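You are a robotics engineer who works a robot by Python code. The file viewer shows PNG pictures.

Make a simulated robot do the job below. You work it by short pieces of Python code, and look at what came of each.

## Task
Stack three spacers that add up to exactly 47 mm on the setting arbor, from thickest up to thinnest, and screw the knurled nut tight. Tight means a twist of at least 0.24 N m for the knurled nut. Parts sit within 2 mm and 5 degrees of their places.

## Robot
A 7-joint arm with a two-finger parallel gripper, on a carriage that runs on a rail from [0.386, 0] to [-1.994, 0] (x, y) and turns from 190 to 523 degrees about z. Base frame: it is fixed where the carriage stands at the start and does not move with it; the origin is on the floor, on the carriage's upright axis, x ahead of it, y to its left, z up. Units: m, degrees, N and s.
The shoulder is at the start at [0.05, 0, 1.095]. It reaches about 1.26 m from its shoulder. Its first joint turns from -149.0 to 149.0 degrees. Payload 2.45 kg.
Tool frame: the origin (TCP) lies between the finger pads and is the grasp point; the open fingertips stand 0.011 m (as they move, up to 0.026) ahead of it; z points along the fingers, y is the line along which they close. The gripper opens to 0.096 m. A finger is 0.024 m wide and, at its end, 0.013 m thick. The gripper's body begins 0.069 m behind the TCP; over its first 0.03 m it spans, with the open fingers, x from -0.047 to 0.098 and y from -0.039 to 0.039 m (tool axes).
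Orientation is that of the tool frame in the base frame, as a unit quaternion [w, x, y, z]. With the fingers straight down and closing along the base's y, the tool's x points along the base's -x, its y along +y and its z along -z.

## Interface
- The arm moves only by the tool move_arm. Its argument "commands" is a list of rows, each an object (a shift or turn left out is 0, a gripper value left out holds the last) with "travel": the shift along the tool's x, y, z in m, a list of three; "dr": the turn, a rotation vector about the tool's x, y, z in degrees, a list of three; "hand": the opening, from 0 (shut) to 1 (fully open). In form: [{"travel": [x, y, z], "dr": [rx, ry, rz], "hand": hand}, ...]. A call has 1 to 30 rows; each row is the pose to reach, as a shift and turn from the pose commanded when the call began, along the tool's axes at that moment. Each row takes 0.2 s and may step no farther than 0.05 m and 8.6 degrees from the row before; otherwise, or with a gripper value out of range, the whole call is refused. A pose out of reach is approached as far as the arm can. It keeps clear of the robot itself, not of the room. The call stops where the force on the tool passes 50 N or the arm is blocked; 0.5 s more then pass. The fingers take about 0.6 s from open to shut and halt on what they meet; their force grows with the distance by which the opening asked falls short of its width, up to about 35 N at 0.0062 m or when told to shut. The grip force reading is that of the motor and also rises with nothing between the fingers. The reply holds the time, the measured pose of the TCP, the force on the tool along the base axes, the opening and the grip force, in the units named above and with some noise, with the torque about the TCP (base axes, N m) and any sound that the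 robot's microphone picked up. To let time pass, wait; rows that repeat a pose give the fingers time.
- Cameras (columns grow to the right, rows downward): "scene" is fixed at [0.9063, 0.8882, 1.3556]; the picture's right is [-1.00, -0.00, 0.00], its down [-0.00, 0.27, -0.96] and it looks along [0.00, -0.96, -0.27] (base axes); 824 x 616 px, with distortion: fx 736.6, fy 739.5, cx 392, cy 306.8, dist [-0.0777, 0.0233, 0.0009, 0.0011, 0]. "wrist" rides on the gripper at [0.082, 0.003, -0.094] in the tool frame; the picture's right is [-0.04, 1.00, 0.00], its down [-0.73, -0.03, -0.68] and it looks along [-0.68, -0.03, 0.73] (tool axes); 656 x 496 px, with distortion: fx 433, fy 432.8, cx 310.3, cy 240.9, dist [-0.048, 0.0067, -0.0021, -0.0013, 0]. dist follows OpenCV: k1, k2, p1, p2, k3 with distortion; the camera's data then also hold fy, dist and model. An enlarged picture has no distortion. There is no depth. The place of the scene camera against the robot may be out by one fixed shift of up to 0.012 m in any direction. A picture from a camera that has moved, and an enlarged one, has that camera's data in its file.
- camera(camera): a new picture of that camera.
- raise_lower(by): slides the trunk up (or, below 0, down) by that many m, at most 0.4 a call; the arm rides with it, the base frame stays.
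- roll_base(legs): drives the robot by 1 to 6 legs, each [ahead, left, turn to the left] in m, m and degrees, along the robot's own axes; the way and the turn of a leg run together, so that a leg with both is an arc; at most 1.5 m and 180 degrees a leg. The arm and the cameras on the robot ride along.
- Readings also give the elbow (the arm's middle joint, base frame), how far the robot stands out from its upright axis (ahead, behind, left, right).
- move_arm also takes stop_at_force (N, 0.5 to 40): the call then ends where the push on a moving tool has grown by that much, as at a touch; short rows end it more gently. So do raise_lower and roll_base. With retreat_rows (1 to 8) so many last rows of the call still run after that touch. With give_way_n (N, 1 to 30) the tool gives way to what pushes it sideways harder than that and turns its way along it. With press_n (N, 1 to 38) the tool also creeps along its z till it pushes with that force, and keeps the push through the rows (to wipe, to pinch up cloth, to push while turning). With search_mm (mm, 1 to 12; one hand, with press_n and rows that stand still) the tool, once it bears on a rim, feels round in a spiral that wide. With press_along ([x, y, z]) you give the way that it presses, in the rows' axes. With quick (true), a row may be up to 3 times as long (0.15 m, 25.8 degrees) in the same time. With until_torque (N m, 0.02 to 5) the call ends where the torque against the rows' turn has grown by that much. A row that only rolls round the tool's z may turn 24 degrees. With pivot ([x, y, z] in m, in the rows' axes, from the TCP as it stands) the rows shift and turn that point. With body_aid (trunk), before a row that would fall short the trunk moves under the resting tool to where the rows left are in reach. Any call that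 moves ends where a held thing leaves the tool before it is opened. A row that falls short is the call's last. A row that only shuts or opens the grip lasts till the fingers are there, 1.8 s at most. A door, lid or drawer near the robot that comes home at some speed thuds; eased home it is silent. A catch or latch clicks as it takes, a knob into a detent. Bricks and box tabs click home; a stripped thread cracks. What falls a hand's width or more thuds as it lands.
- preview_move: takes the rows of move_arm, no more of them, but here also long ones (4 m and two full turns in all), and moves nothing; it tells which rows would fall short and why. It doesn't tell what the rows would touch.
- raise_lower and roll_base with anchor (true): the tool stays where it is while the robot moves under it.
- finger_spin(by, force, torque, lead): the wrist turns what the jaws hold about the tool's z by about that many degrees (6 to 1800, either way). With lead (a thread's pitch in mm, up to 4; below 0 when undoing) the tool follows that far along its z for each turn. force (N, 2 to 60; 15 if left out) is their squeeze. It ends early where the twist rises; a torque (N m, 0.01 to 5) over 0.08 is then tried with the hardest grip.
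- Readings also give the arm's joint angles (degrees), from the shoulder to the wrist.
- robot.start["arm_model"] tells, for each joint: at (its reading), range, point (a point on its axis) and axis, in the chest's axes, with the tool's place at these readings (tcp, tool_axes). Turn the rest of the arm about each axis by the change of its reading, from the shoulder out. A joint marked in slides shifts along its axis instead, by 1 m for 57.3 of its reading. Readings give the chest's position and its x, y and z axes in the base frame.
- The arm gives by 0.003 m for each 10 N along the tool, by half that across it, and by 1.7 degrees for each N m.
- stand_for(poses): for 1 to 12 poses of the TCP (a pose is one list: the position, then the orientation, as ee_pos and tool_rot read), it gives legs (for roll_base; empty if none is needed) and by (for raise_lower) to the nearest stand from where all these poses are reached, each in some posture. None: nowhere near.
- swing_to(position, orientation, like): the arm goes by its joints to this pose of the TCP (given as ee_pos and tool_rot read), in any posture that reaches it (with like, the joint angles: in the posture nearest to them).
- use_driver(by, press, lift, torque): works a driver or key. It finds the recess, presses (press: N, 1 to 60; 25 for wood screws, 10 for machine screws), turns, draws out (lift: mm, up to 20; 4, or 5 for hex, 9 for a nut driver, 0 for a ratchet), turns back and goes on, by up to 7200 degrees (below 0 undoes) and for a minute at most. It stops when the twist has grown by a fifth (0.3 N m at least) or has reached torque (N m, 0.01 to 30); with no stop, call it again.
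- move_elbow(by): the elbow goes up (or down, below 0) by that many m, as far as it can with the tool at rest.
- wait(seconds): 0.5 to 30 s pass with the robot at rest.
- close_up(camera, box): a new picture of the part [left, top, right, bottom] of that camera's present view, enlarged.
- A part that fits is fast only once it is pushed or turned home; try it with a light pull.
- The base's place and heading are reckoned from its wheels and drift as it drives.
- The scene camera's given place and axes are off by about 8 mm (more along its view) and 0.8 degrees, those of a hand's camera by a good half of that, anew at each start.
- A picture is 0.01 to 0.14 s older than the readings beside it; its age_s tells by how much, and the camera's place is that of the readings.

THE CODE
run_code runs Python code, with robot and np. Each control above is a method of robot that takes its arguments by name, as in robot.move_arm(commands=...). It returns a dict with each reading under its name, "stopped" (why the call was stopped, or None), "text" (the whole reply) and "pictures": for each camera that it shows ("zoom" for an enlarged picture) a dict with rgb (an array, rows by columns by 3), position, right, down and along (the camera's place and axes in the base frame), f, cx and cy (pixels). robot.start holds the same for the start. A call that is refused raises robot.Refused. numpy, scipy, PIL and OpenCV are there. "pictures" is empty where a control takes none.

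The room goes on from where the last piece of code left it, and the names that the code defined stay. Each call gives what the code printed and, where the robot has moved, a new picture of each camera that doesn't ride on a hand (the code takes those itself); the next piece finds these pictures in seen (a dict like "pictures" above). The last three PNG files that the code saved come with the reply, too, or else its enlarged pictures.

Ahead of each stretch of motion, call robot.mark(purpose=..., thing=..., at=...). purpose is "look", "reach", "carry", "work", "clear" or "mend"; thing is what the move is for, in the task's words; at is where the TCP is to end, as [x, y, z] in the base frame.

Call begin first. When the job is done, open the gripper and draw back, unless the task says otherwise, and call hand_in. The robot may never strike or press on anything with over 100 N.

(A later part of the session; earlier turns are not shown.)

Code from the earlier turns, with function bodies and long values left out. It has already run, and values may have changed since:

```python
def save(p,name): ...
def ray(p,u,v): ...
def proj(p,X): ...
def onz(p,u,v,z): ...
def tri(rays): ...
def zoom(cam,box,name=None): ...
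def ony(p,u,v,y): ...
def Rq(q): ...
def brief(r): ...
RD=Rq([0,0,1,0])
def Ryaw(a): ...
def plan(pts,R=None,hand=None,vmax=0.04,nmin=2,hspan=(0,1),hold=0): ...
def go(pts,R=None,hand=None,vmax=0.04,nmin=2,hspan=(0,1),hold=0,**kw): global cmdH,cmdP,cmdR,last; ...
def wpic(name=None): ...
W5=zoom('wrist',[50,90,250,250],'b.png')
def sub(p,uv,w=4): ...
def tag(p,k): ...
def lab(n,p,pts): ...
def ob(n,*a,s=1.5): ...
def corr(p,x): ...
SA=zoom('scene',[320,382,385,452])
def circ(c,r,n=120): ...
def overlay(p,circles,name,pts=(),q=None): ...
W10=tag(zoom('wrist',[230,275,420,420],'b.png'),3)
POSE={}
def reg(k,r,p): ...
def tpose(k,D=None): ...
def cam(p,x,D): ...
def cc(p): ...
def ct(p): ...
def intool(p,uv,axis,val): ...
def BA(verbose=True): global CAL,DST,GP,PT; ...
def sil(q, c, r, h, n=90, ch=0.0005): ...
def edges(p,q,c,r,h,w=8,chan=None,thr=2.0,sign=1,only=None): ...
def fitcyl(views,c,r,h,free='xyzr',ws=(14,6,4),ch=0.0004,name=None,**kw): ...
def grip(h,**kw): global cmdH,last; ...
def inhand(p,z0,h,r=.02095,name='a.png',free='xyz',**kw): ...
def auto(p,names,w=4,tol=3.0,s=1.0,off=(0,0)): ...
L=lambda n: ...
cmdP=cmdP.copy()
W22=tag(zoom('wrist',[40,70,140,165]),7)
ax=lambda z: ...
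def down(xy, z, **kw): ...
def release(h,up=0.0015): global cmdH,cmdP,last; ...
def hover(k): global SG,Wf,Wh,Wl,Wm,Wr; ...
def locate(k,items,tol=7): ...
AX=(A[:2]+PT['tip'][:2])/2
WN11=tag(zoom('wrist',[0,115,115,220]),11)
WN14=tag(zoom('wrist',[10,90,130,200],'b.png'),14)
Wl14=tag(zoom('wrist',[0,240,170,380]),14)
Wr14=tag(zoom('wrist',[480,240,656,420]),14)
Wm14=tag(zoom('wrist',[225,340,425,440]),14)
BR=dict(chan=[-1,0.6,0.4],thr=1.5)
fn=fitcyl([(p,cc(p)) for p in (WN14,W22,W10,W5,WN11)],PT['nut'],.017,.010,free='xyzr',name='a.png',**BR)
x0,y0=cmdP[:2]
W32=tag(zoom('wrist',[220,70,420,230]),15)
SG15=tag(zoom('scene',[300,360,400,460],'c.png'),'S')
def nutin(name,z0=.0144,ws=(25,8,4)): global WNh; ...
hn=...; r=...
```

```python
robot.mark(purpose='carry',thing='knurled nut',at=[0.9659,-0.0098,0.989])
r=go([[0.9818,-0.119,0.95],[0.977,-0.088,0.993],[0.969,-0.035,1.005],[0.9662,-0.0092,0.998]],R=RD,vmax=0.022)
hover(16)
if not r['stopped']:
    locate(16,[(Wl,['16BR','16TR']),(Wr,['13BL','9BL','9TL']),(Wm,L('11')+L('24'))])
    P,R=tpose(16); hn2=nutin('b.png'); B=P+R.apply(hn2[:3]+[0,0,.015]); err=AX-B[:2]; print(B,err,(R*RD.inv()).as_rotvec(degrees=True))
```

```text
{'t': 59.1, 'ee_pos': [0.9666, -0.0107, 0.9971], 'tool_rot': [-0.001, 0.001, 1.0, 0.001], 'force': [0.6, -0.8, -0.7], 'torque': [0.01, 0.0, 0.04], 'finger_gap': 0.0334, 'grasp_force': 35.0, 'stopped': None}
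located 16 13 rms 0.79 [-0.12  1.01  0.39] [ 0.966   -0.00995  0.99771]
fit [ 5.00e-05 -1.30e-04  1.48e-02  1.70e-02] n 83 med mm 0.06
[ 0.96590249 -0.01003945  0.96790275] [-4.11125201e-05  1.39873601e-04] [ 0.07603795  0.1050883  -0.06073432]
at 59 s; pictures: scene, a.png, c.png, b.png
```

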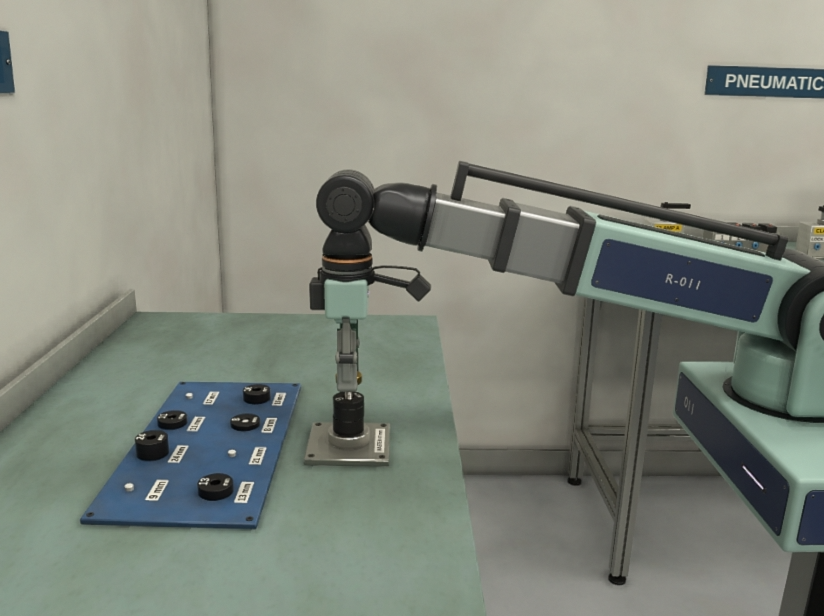

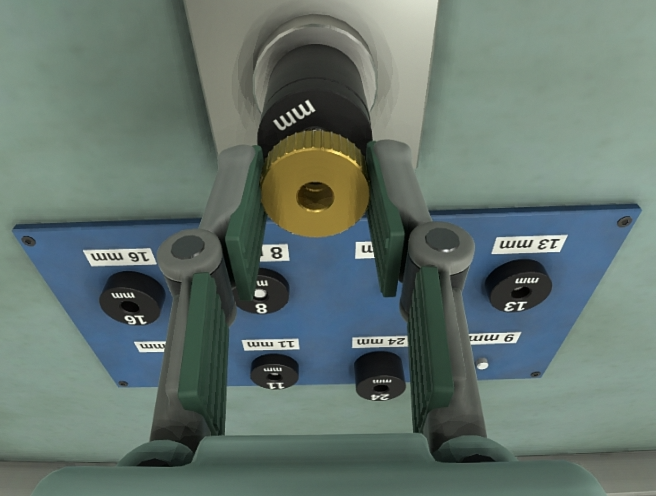

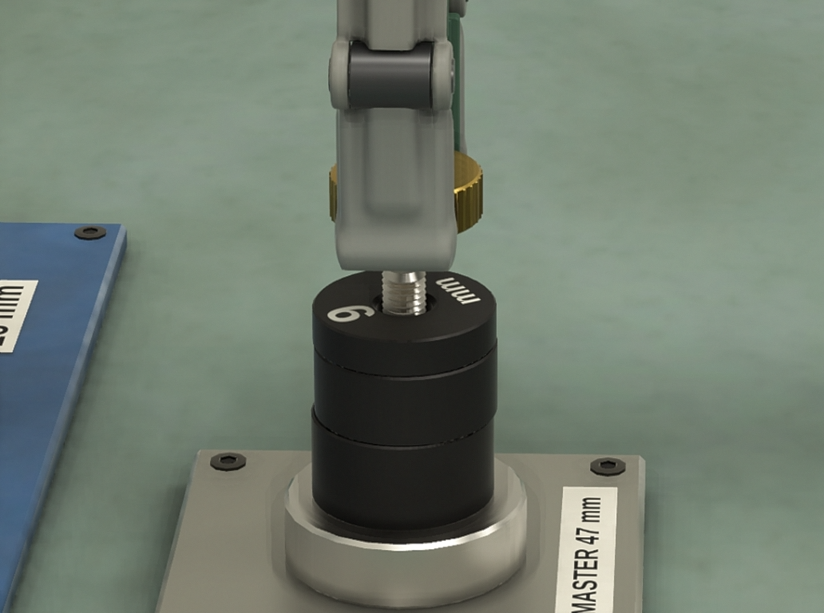

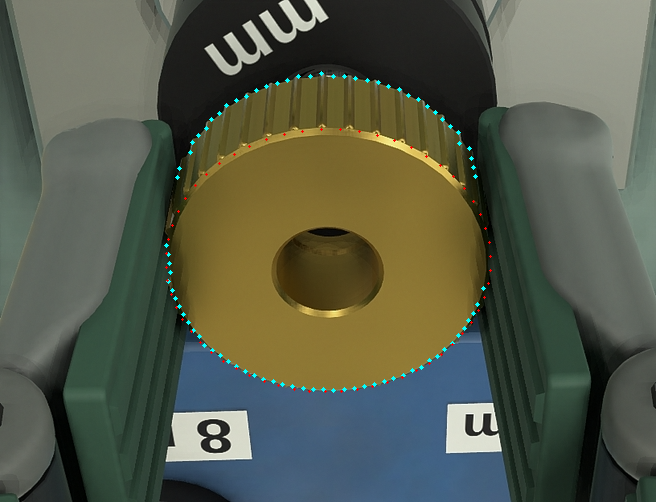

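```python
cmd_hover=cmdP.copy()
r=go([cmdP+[0.0002,0.0001,-0.013]],vmax=0.002,stop_at_force=4)
print(r['text'])
hover(17)
locate(17,[(Wl,L('16')[::3]),(Wr,['13BL','13BR','9BL','9TL']),(Wm,L('11')+L('24'))])
P,R=tpose(17); hn2=nutin('b.png'); B=P+R.apply(hn2[:3]+[0,0,.015]); print(B,AX)
```

```text
{'t': 61.3, 'ee_pos': [0.9659, -0.0103, 0.9862], 'tool_rot': [-0.001, 0.001, 1.0, 0.0], 'force': [0.1, 0.6, 2.7], 'torque': [-0.05, 0.02, 0.02], 'finger_gap': 0.0334, 'grasp_force': 34.6, 'stopped': None}
t: 61.3
ee_pos: [0.9659, -0.0103, 0.9862]
tool_rot: [-0.001, 0.001, 1.0, 0.0]
force: [0.1, 0.6, 2.7]
torque: [-0.05, 0.02, 0.02]
finger_gap: 0.0334
grasp_force: 34.6
joint angles: [1.0, 100.4, 3.8, 3.9, 0.0, -100.5, -0.9]
elbow: [0.8674, -0.0084, 1.1818]
joints allow a turn about the tool's z of: [170.0, -170.0]
trunk travel left (down, up): [-0.6, 0.11]
robot x, y, heading: [0.3343, -0.0051, -0.2]
stands out: [0.683, 2.535, 0.288, 0.218]
chest position: [0.3311, -0.0001, 1.0948]
chest axes: [[1.0, 0.0, 0.0002], [0.0, 1.0, 0.0], [-0.0002, 0.0, 1.0]]
located 17 12 rms 0.29 [0.34 0.74 0.48] [ 0.96649 -0.00968  0.98602]
fit [-8.000e-05 -1.600e-04  1.468e-02  1.700e-02] n 88 med mm 0.06999999999999999
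[ 0.96651891 -0.00983199  0.95633888] [ 0.96586137 -0.00989958]
at 61 s; pictures: scene, a.png, c.png, b.png
```

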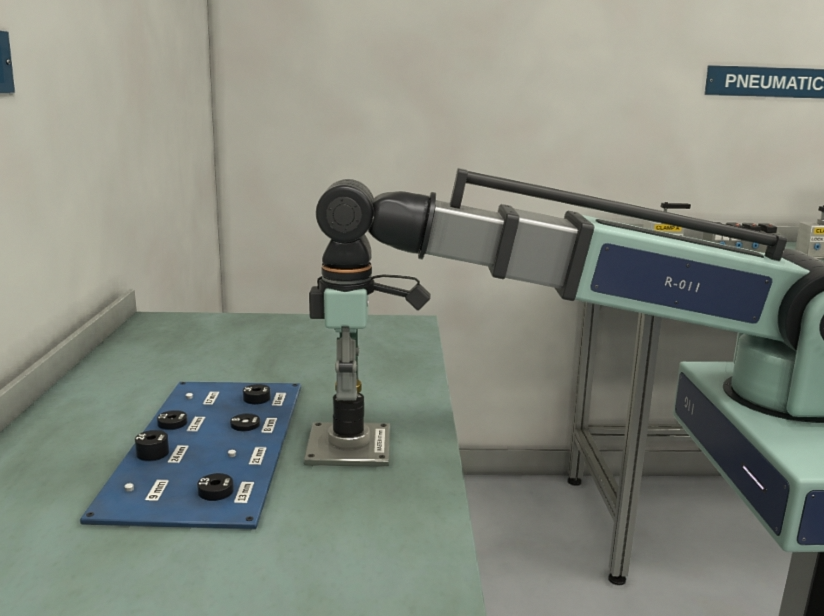

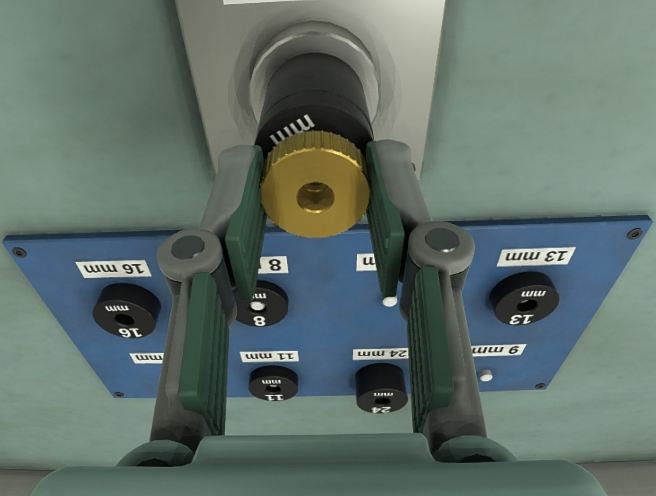

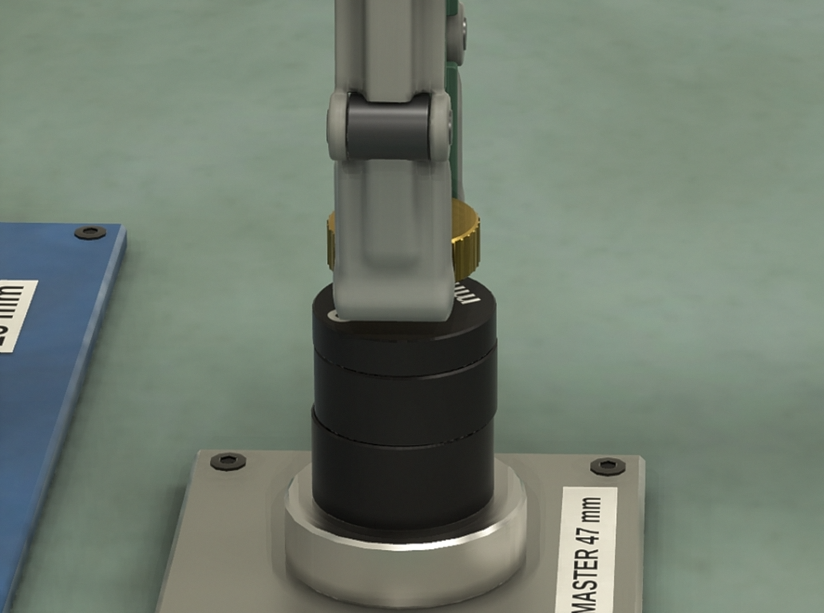

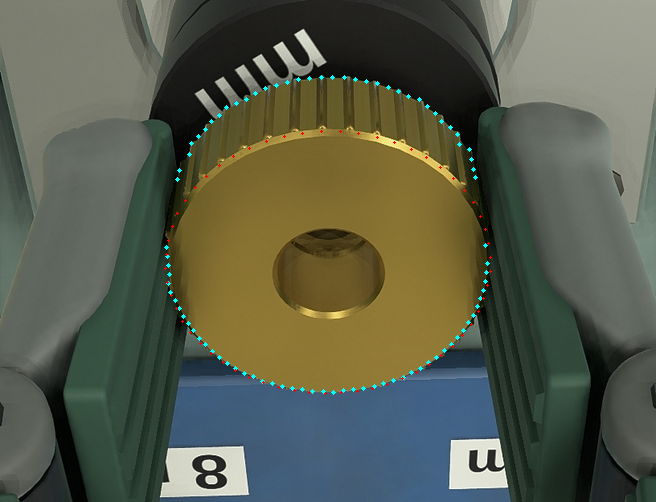

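```python
robot.mark(purpose='work',thing='knurled nut',at=[0.9659,-0.0099,0.980])
r=robot.finger_spin(by=360,lead=1.5,torque=0.35); last=r; print(r['text'])
Wf18=tag(reg(18,r,wpic('a.png')),18)
hn3=nutin('b.png'); P,R=tpose(18); print(P+R.apply(hn3[:3]+[0,0,.015]))
SG18=tag(zoom('scene',[300,345,400,450],'c.png'),'S')
```

```text
t: 87.2
ee_pos: [0.9666, -0.0097, 0.9839]
tool_rot: [0.0, 0.001, 1.0, -0.002]
force: [-0.3, 0.5, 0.1]
mean force: [0.05, -0.15, -0.1]
torque: [-0.03, -0.03, 0.02]
finger_gap: 0.0497
grasp_force: 0.0
joint angles: [0.9, 100.3, 3.8, 3.9, -0.3, -100.3, -0.8]
elbow: [0.868, -0.0077, 1.1842]
trunk travel left (down, up): [-0.6, 0.11]
robot x, y, heading: [0.3343, -0.0051, -0.2]
stands out: [0.682, 2.535, 0.288, 0.218]
chest position: [0.3313, -0.0001, 1.0947]
chest axes: [[1.0, 0.0, 0.0], [0.0, 1.0, 0.0], [0.0, 0.0, 1.0]]
fingers rolled: 360.0
strokes: 4
fit [-7.500e-04 -1.000e-05  1.529e-02  1.700e-02] n 84 med mm 0.05500000000000001
[ 0.96664438 -0.010012    0.95434533]
at 87 s; pictures: scene, a.png, b.png, c.png
```

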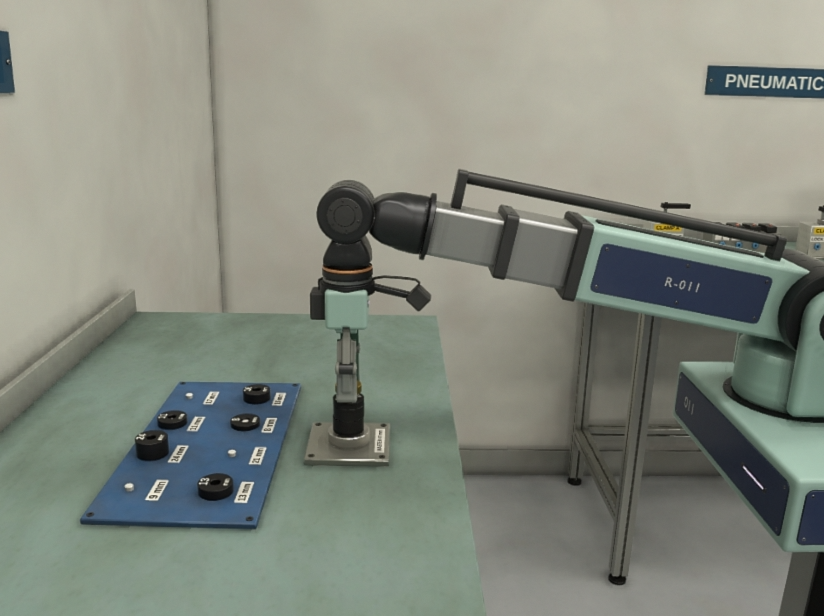

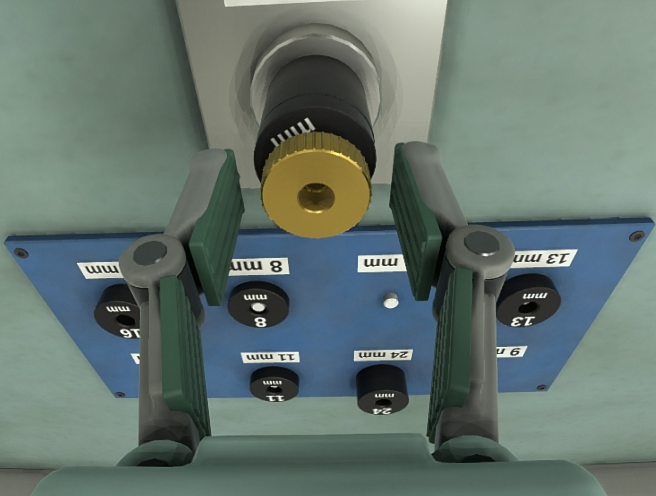

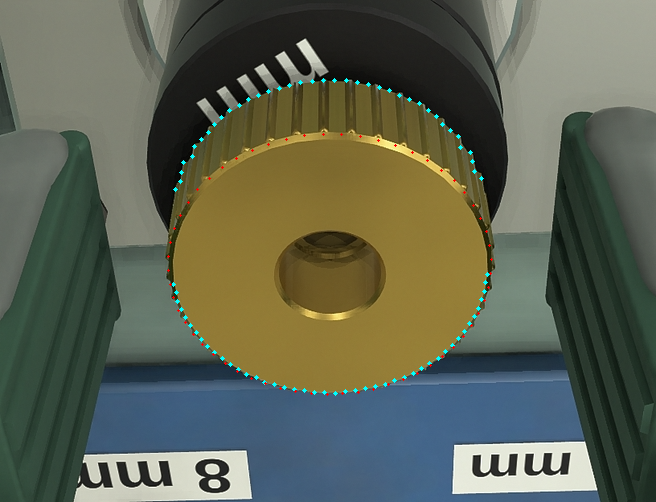

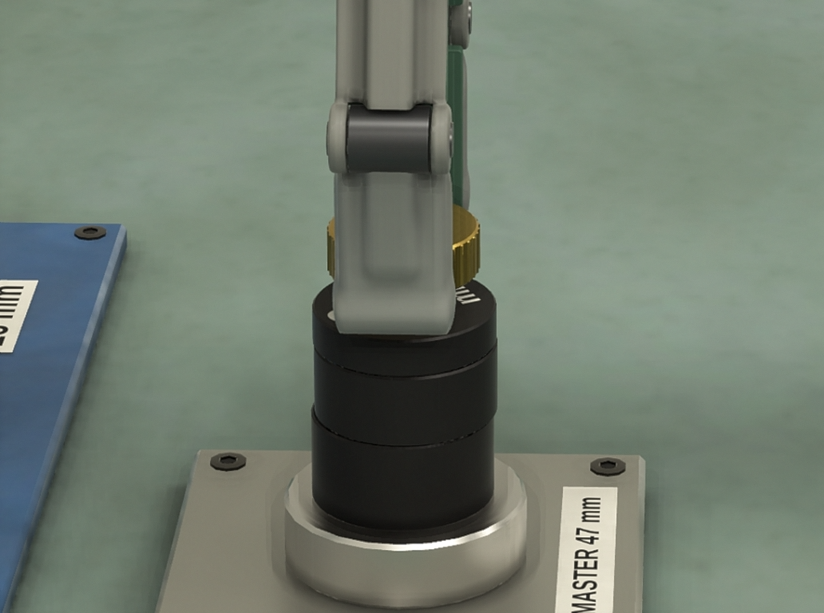

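```python
robot.mark(purpose='work',thing='knurled nut',at=[0.9659,-0.0099,0.980])
r=robot.finger_spin(by=1440,lead=1.5,torque=0.35); last=r; print(r['text'])
Wf19=tag(reg(19,r,wpic('a.png')),19)
hn4=nutin('b.png'); P,R=tpose(19); print(P+R.apply(hn4[:3]+[0,0,.015]))
SG19=tag(zoom('scene',[300,345,400,450],'c.png'),'S')
```

```text
t: 145.8
ee_pos: [0.9666, -0.0106, 0.982]
tool_rot: [-0.005, 0.967, 0.256, -0.002]
force: [0.3, 0.8, -0.9]
mean force: [-0.2, -0.17, 0.06]
torque: [-0.02, -0.04, -0.02]
finger_gap: 0.0504
grasp_force: 0.1
joint angles: [1.2, 100.0, 3.9, 3.9, 0.5, -100.5, 149.3]
elbow: [0.8696, -0.0114, 1.1843]
trunk travel left (down, up): [-0.6, 0.11]
robot x, y, heading: [0.3343, -0.0051, -0.2]
stands out: [0.737, 2.535, 0.288, 0.218]
chest position: [0.3313, -0.0001, 1.0947]
chest axes: [[1.0, 0.0, 0.0], [0.0, 1.0, 0.0], [0.0, 0.0, 1.0]]
fingers rolled: 1050.0
strokes: 7
fit [-0.00117 -0.00014  0.01722  0.017  ] n 84 med mm 0.05
[ 0.9643185  -0.01068673  0.94956836]
at 146 s; pictures: scene, a.png, b.png, c.png
```

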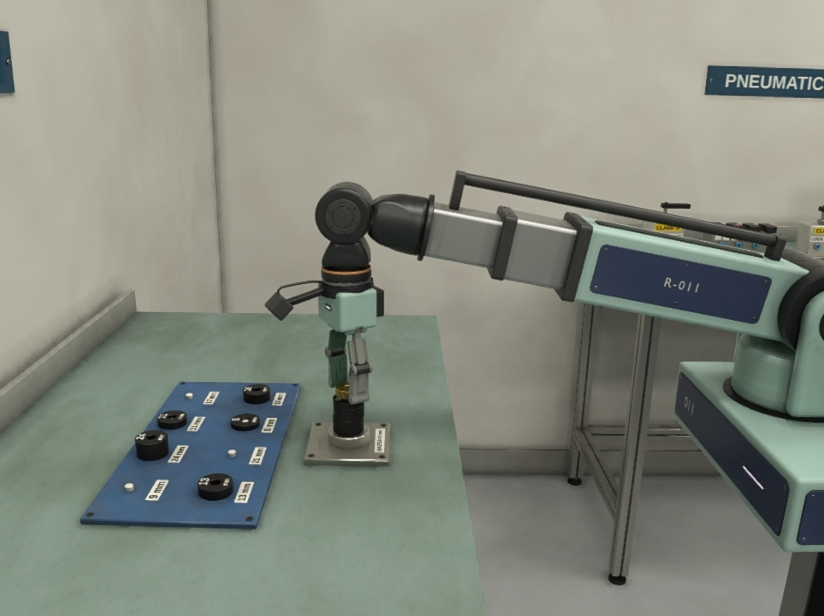

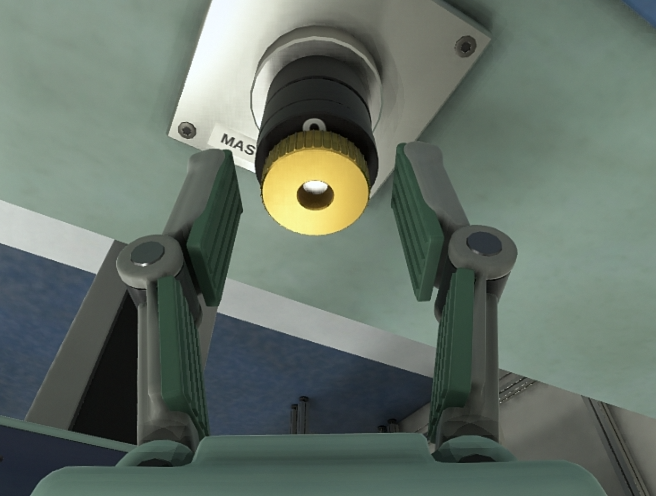

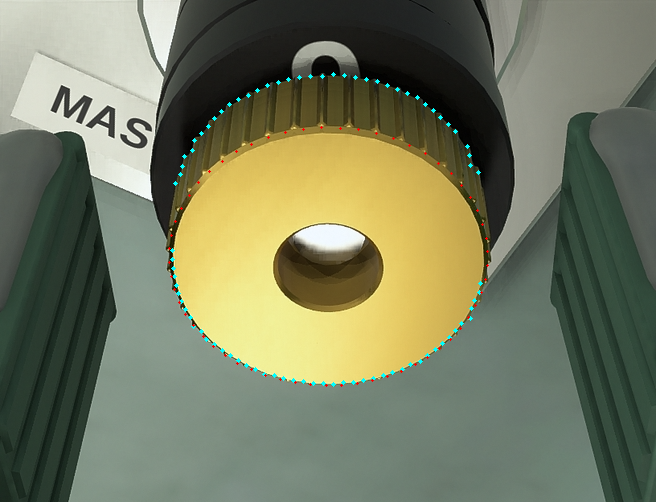

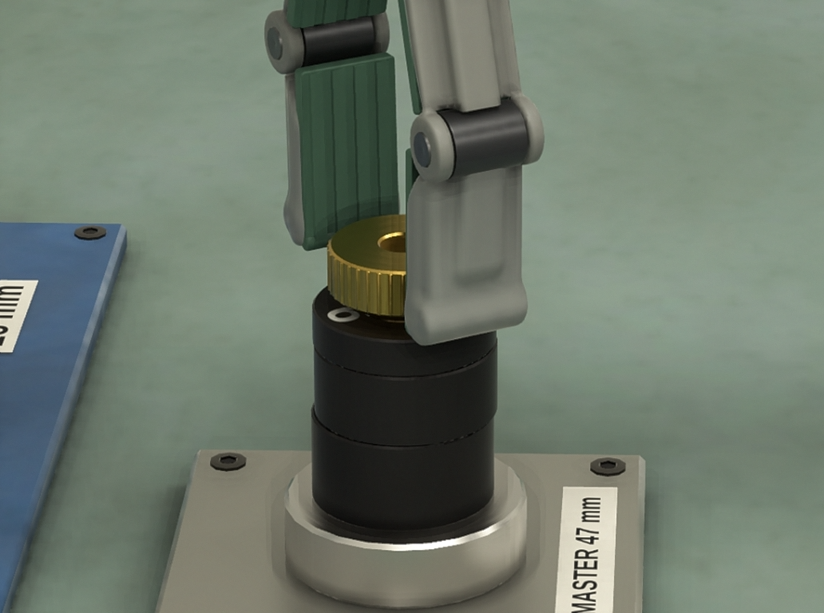

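```python
print({k:v for k,v in r.items() if k not in('pictures','text')})
Sn=tag(zoom('scene',[325,375,375,415],'a.png'),'S')
fz=fitcyl([(Sn,cc(Sn))],[AX[0],AX[1],.9657],.017,.011,free='xz',name='b.png',only=lambda e,n:e[0]>0.1,**BR)
S9t=fitcyl([(SG15,cc(SG15))],[AX[0],AX[1],.9507],.02095,.047,free='xz',only=lambda e,n:(not n) and e[0]<-0.3,name='c.png')
```

```text
{'stopped': None, 't': 145.8, 'ee_pos': [0.9666, -0.0106, 0.982], 'tool_rot': [-0.005, 0.967, 0.256, -0.002], 'force': [0.3, 0.8, -0.9], 'mean force': [-0.2, -0.17, 0.06], 'torque': [-0.02, -0.04, -0.02], 'finger_gap': 0.0504, 'grasp_force': 0.1, 'joint angles': [1.2, 100.0, 3.9, 3.9, 0.5, -100.5, 149.3], 'elbow': [0.8696, -0.0114, 1.1843], 'trunk travel left (down, up)': [-0.6, 0.11], 'robot x, y, heading': [0.3343, -0.0051, -0.2], 'stands out': [0.737, 2.535, 0.288, 0.218], 'chest position': [0.3313, -0.0001, 1.0947], 'chest axes': [[1.0, 0.0, 0.0], [0.0, 1.0, 0.0], [0.0, 0.0, 1.0]], 'fingers rolled': 1050.0, 'strokes': 7}
fit [ 0.96584 -0.0099   0.96663  0.017  ] n 21 med mm 0.051000000000000004
fit [ 0.96621 -0.0099   0.95192  0.02095] n 18 med mm 0.034999999999999996
at 146 s; pictures: a.png, b.png, c.png
```

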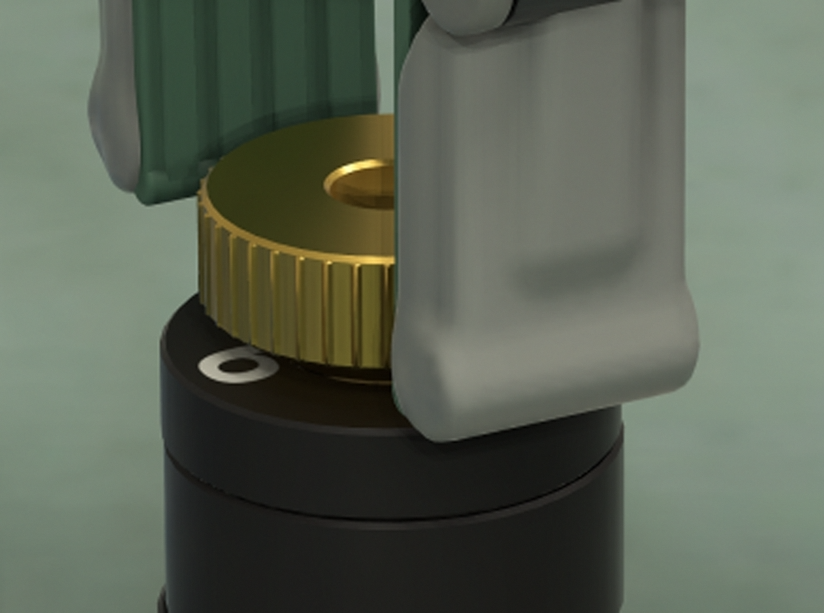

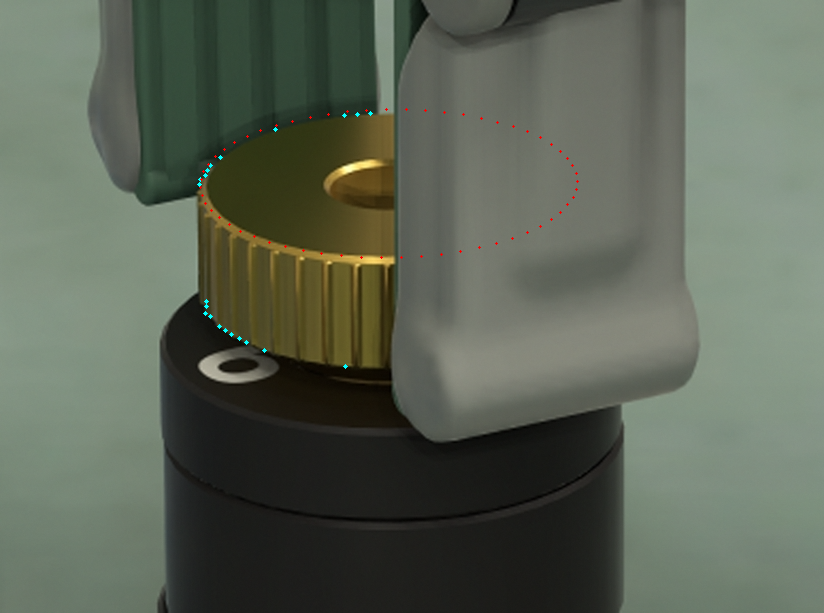

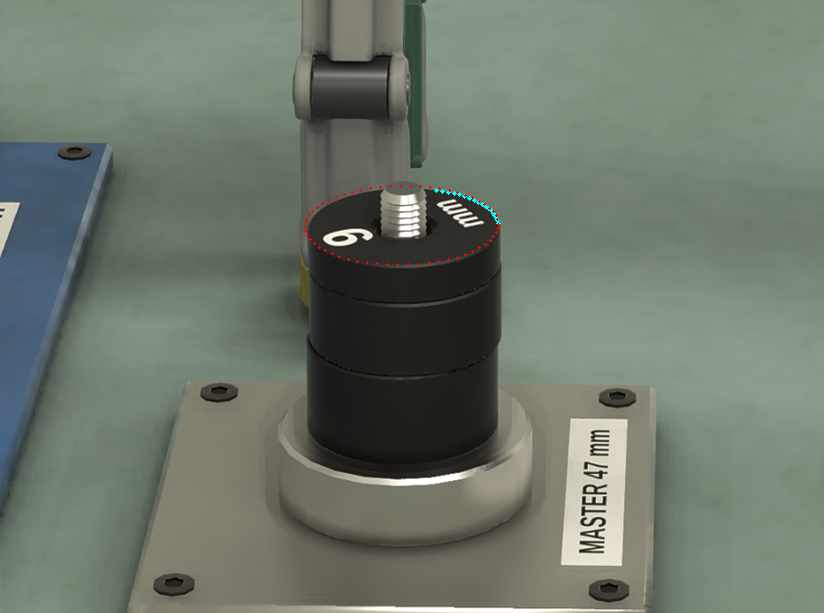

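```python
robot.mark(purpose='work',thing='knurled nut',at=[0.9659,-0.0099,0.981])
r=robot.finger_spin(by=360,lead=1.5,torque=0.35); last=r; print(r['text'])
Wf20=tag(reg(20,r,wpic('a.png')),20)
Sn2=tag(zoom('scene',[325,375,375,415],'b.png'),'S')
```

```text
t: 177.2
ee_pos: [0.9664, -0.0106, 0.9823]
tool_rot: [-0.005, -0.174, 0.985, 0.002]
force: [0.0, 0.5, 0.3]
mean force: [-0.2, 0.07, -0.14]
torque: [-0.02, -0.03, -0.03]
finger_gap: 0.0506
grasp_force: 0.1
joint angles: [1.0, 100.1, 3.9, 3.9, 0.1, -100.7, -21.1]
elbow: [0.8717, -0.0099, 1.1836]
trunk travel left (down, up): [-0.6, 0.11]
robot x, y, heading: [0.3343, -0.0051, -0.2]
stands out: [0.686, 2.535, 0.288, 0.218]
chest position: [0.3313, -0.0001, 1.0947]
chest axes: [[1.0, 0.0, 0.0], [0.0, 1.0, 0.0], [0.0, 0.0, 1.0]]
fingers rolled: 181.0
strokes: 4
stopped: the twist at the wrist rose to the torque asked for
at 177 s; pictures: scene, a.png, b.png
```

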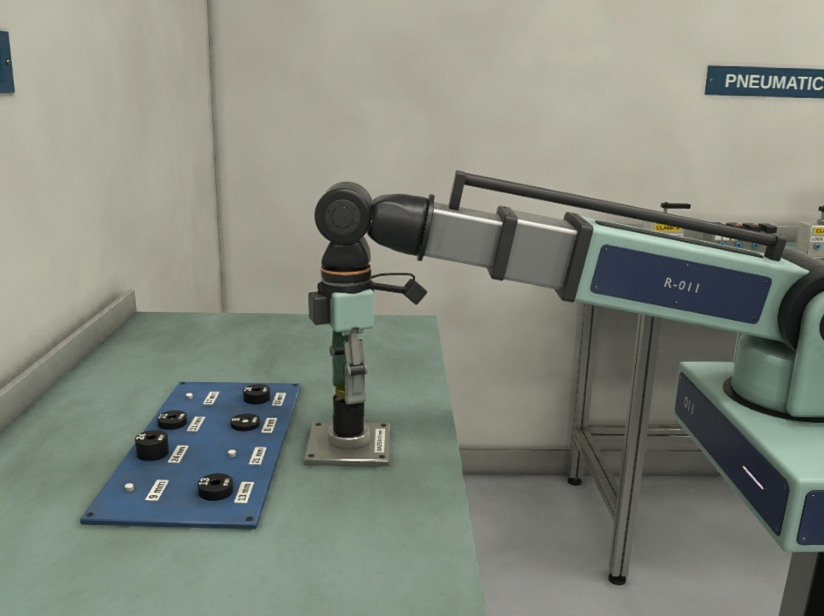

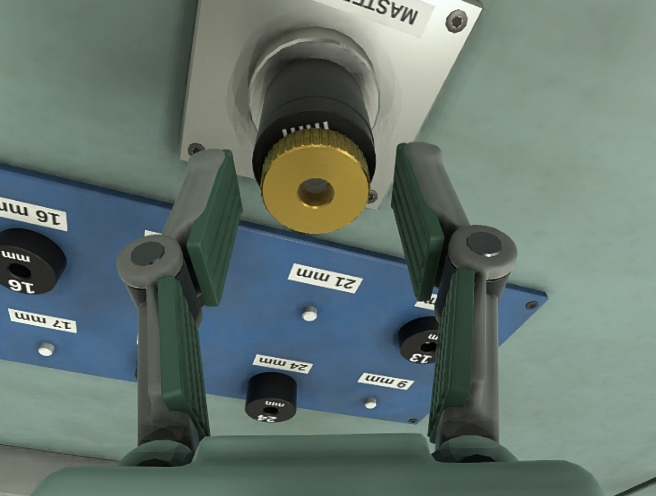

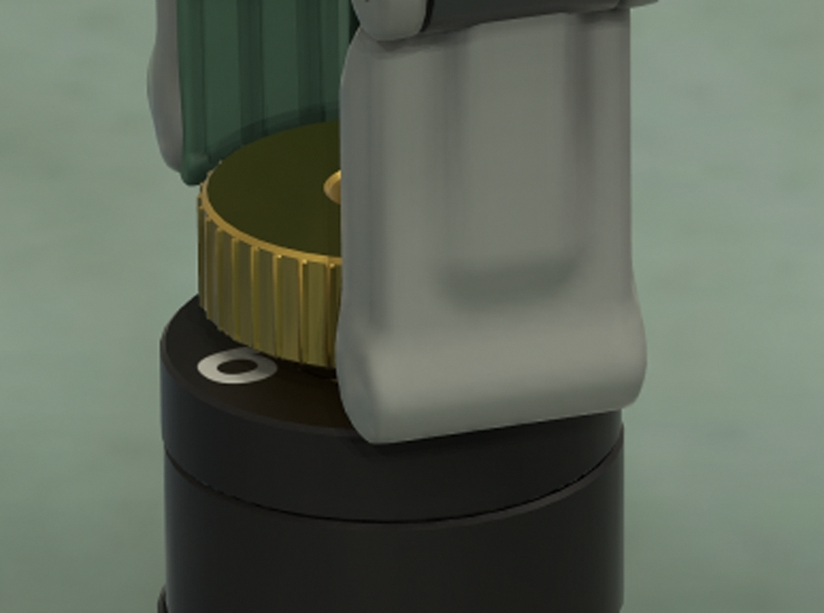

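```python
cmdP,cmdR=tpose(20); cmdP=cmdP.copy(); cmdH=0.53
robot.mark(purpose='clear',thing='knurled nut',at=[0.93,-0.01,1.10])
r=go([[cmdP[0],cmdP[1],1.03],[0.93,-0.01,1.10]],hand=1.0,hspan=(0.3,1),vmax=0.035)
Wf21=wpic('a.png')
Se=tag(zoom('scene',[300,370,400,470]),'S')
overlay(Se,[([AX[0],AX[1],.9040],.021),([AX[0],AX[1],.9250],.021),([AX[0],AX[1],.9420],.021),([AX[0],AX[1],.9510],.021)],'d.png')
Sb=zoom('scene',[70,360,450,540],'b.png'); Sc=zoom('scene',[318,378,380,450],'c.png')
```

```text
{'t': 178.9, 'ee_pos': [0.9305, -0.0106, 1.1007], 'tool_rot': [-0.004, -0.174, 0.985, 0.001], 'force': [-0.7, 0.1, -0.1], 'torque': [0.01, 0.02, 0.03], 'finger_gap': 0.0955, 'grasp_force': 0.1, 'stopped': None}
at 179 s; pictures: scene, d.png, b.png, c.png
```

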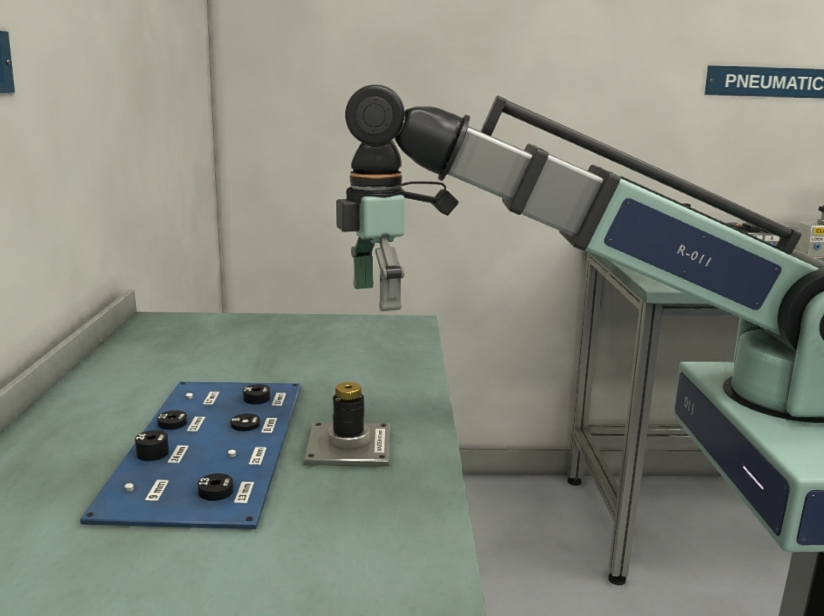

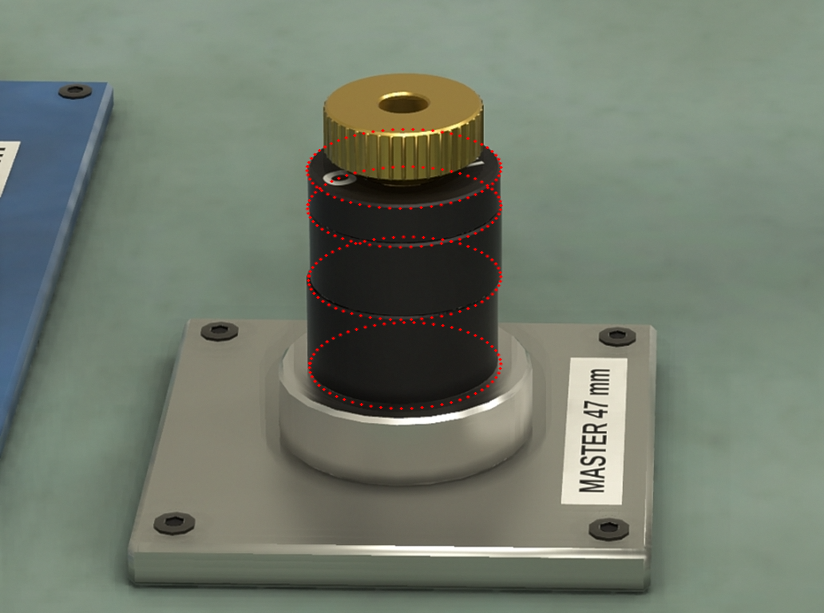

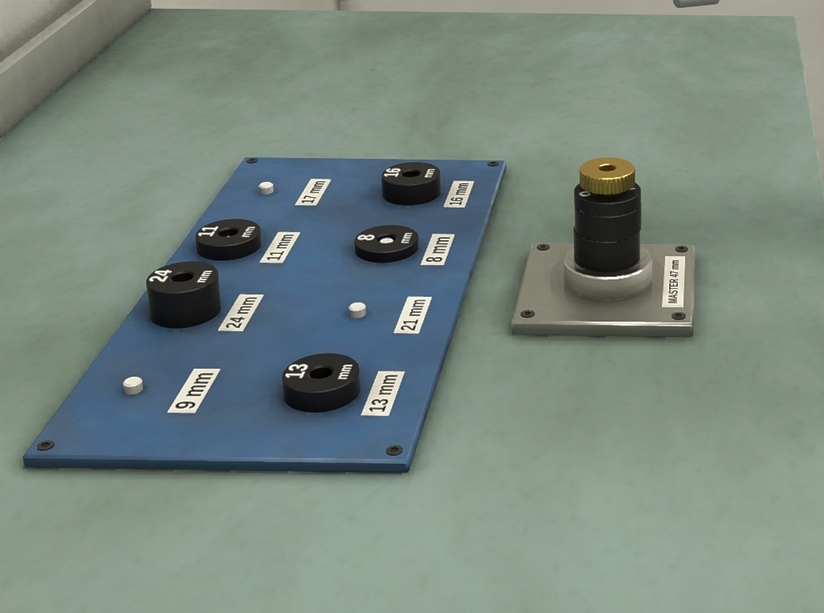

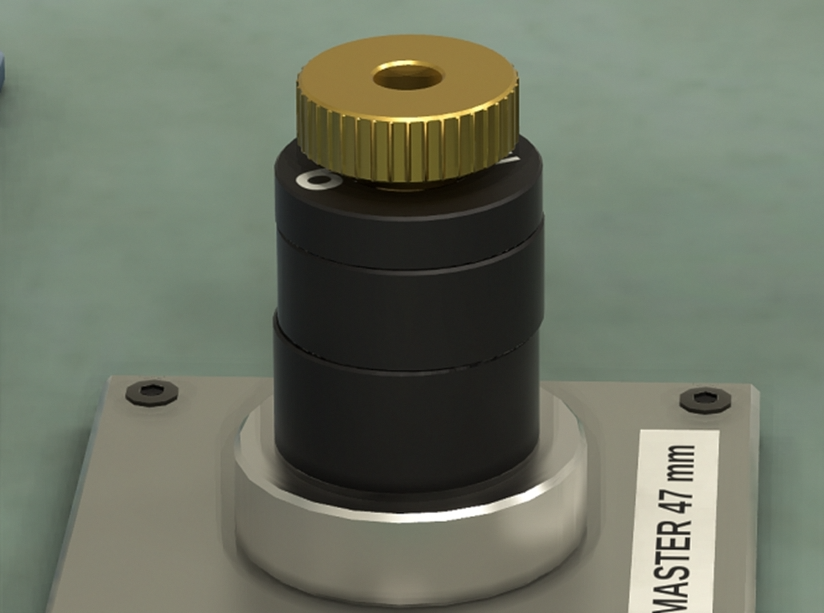

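Request:
hand_in()

```text
Handed in.
```

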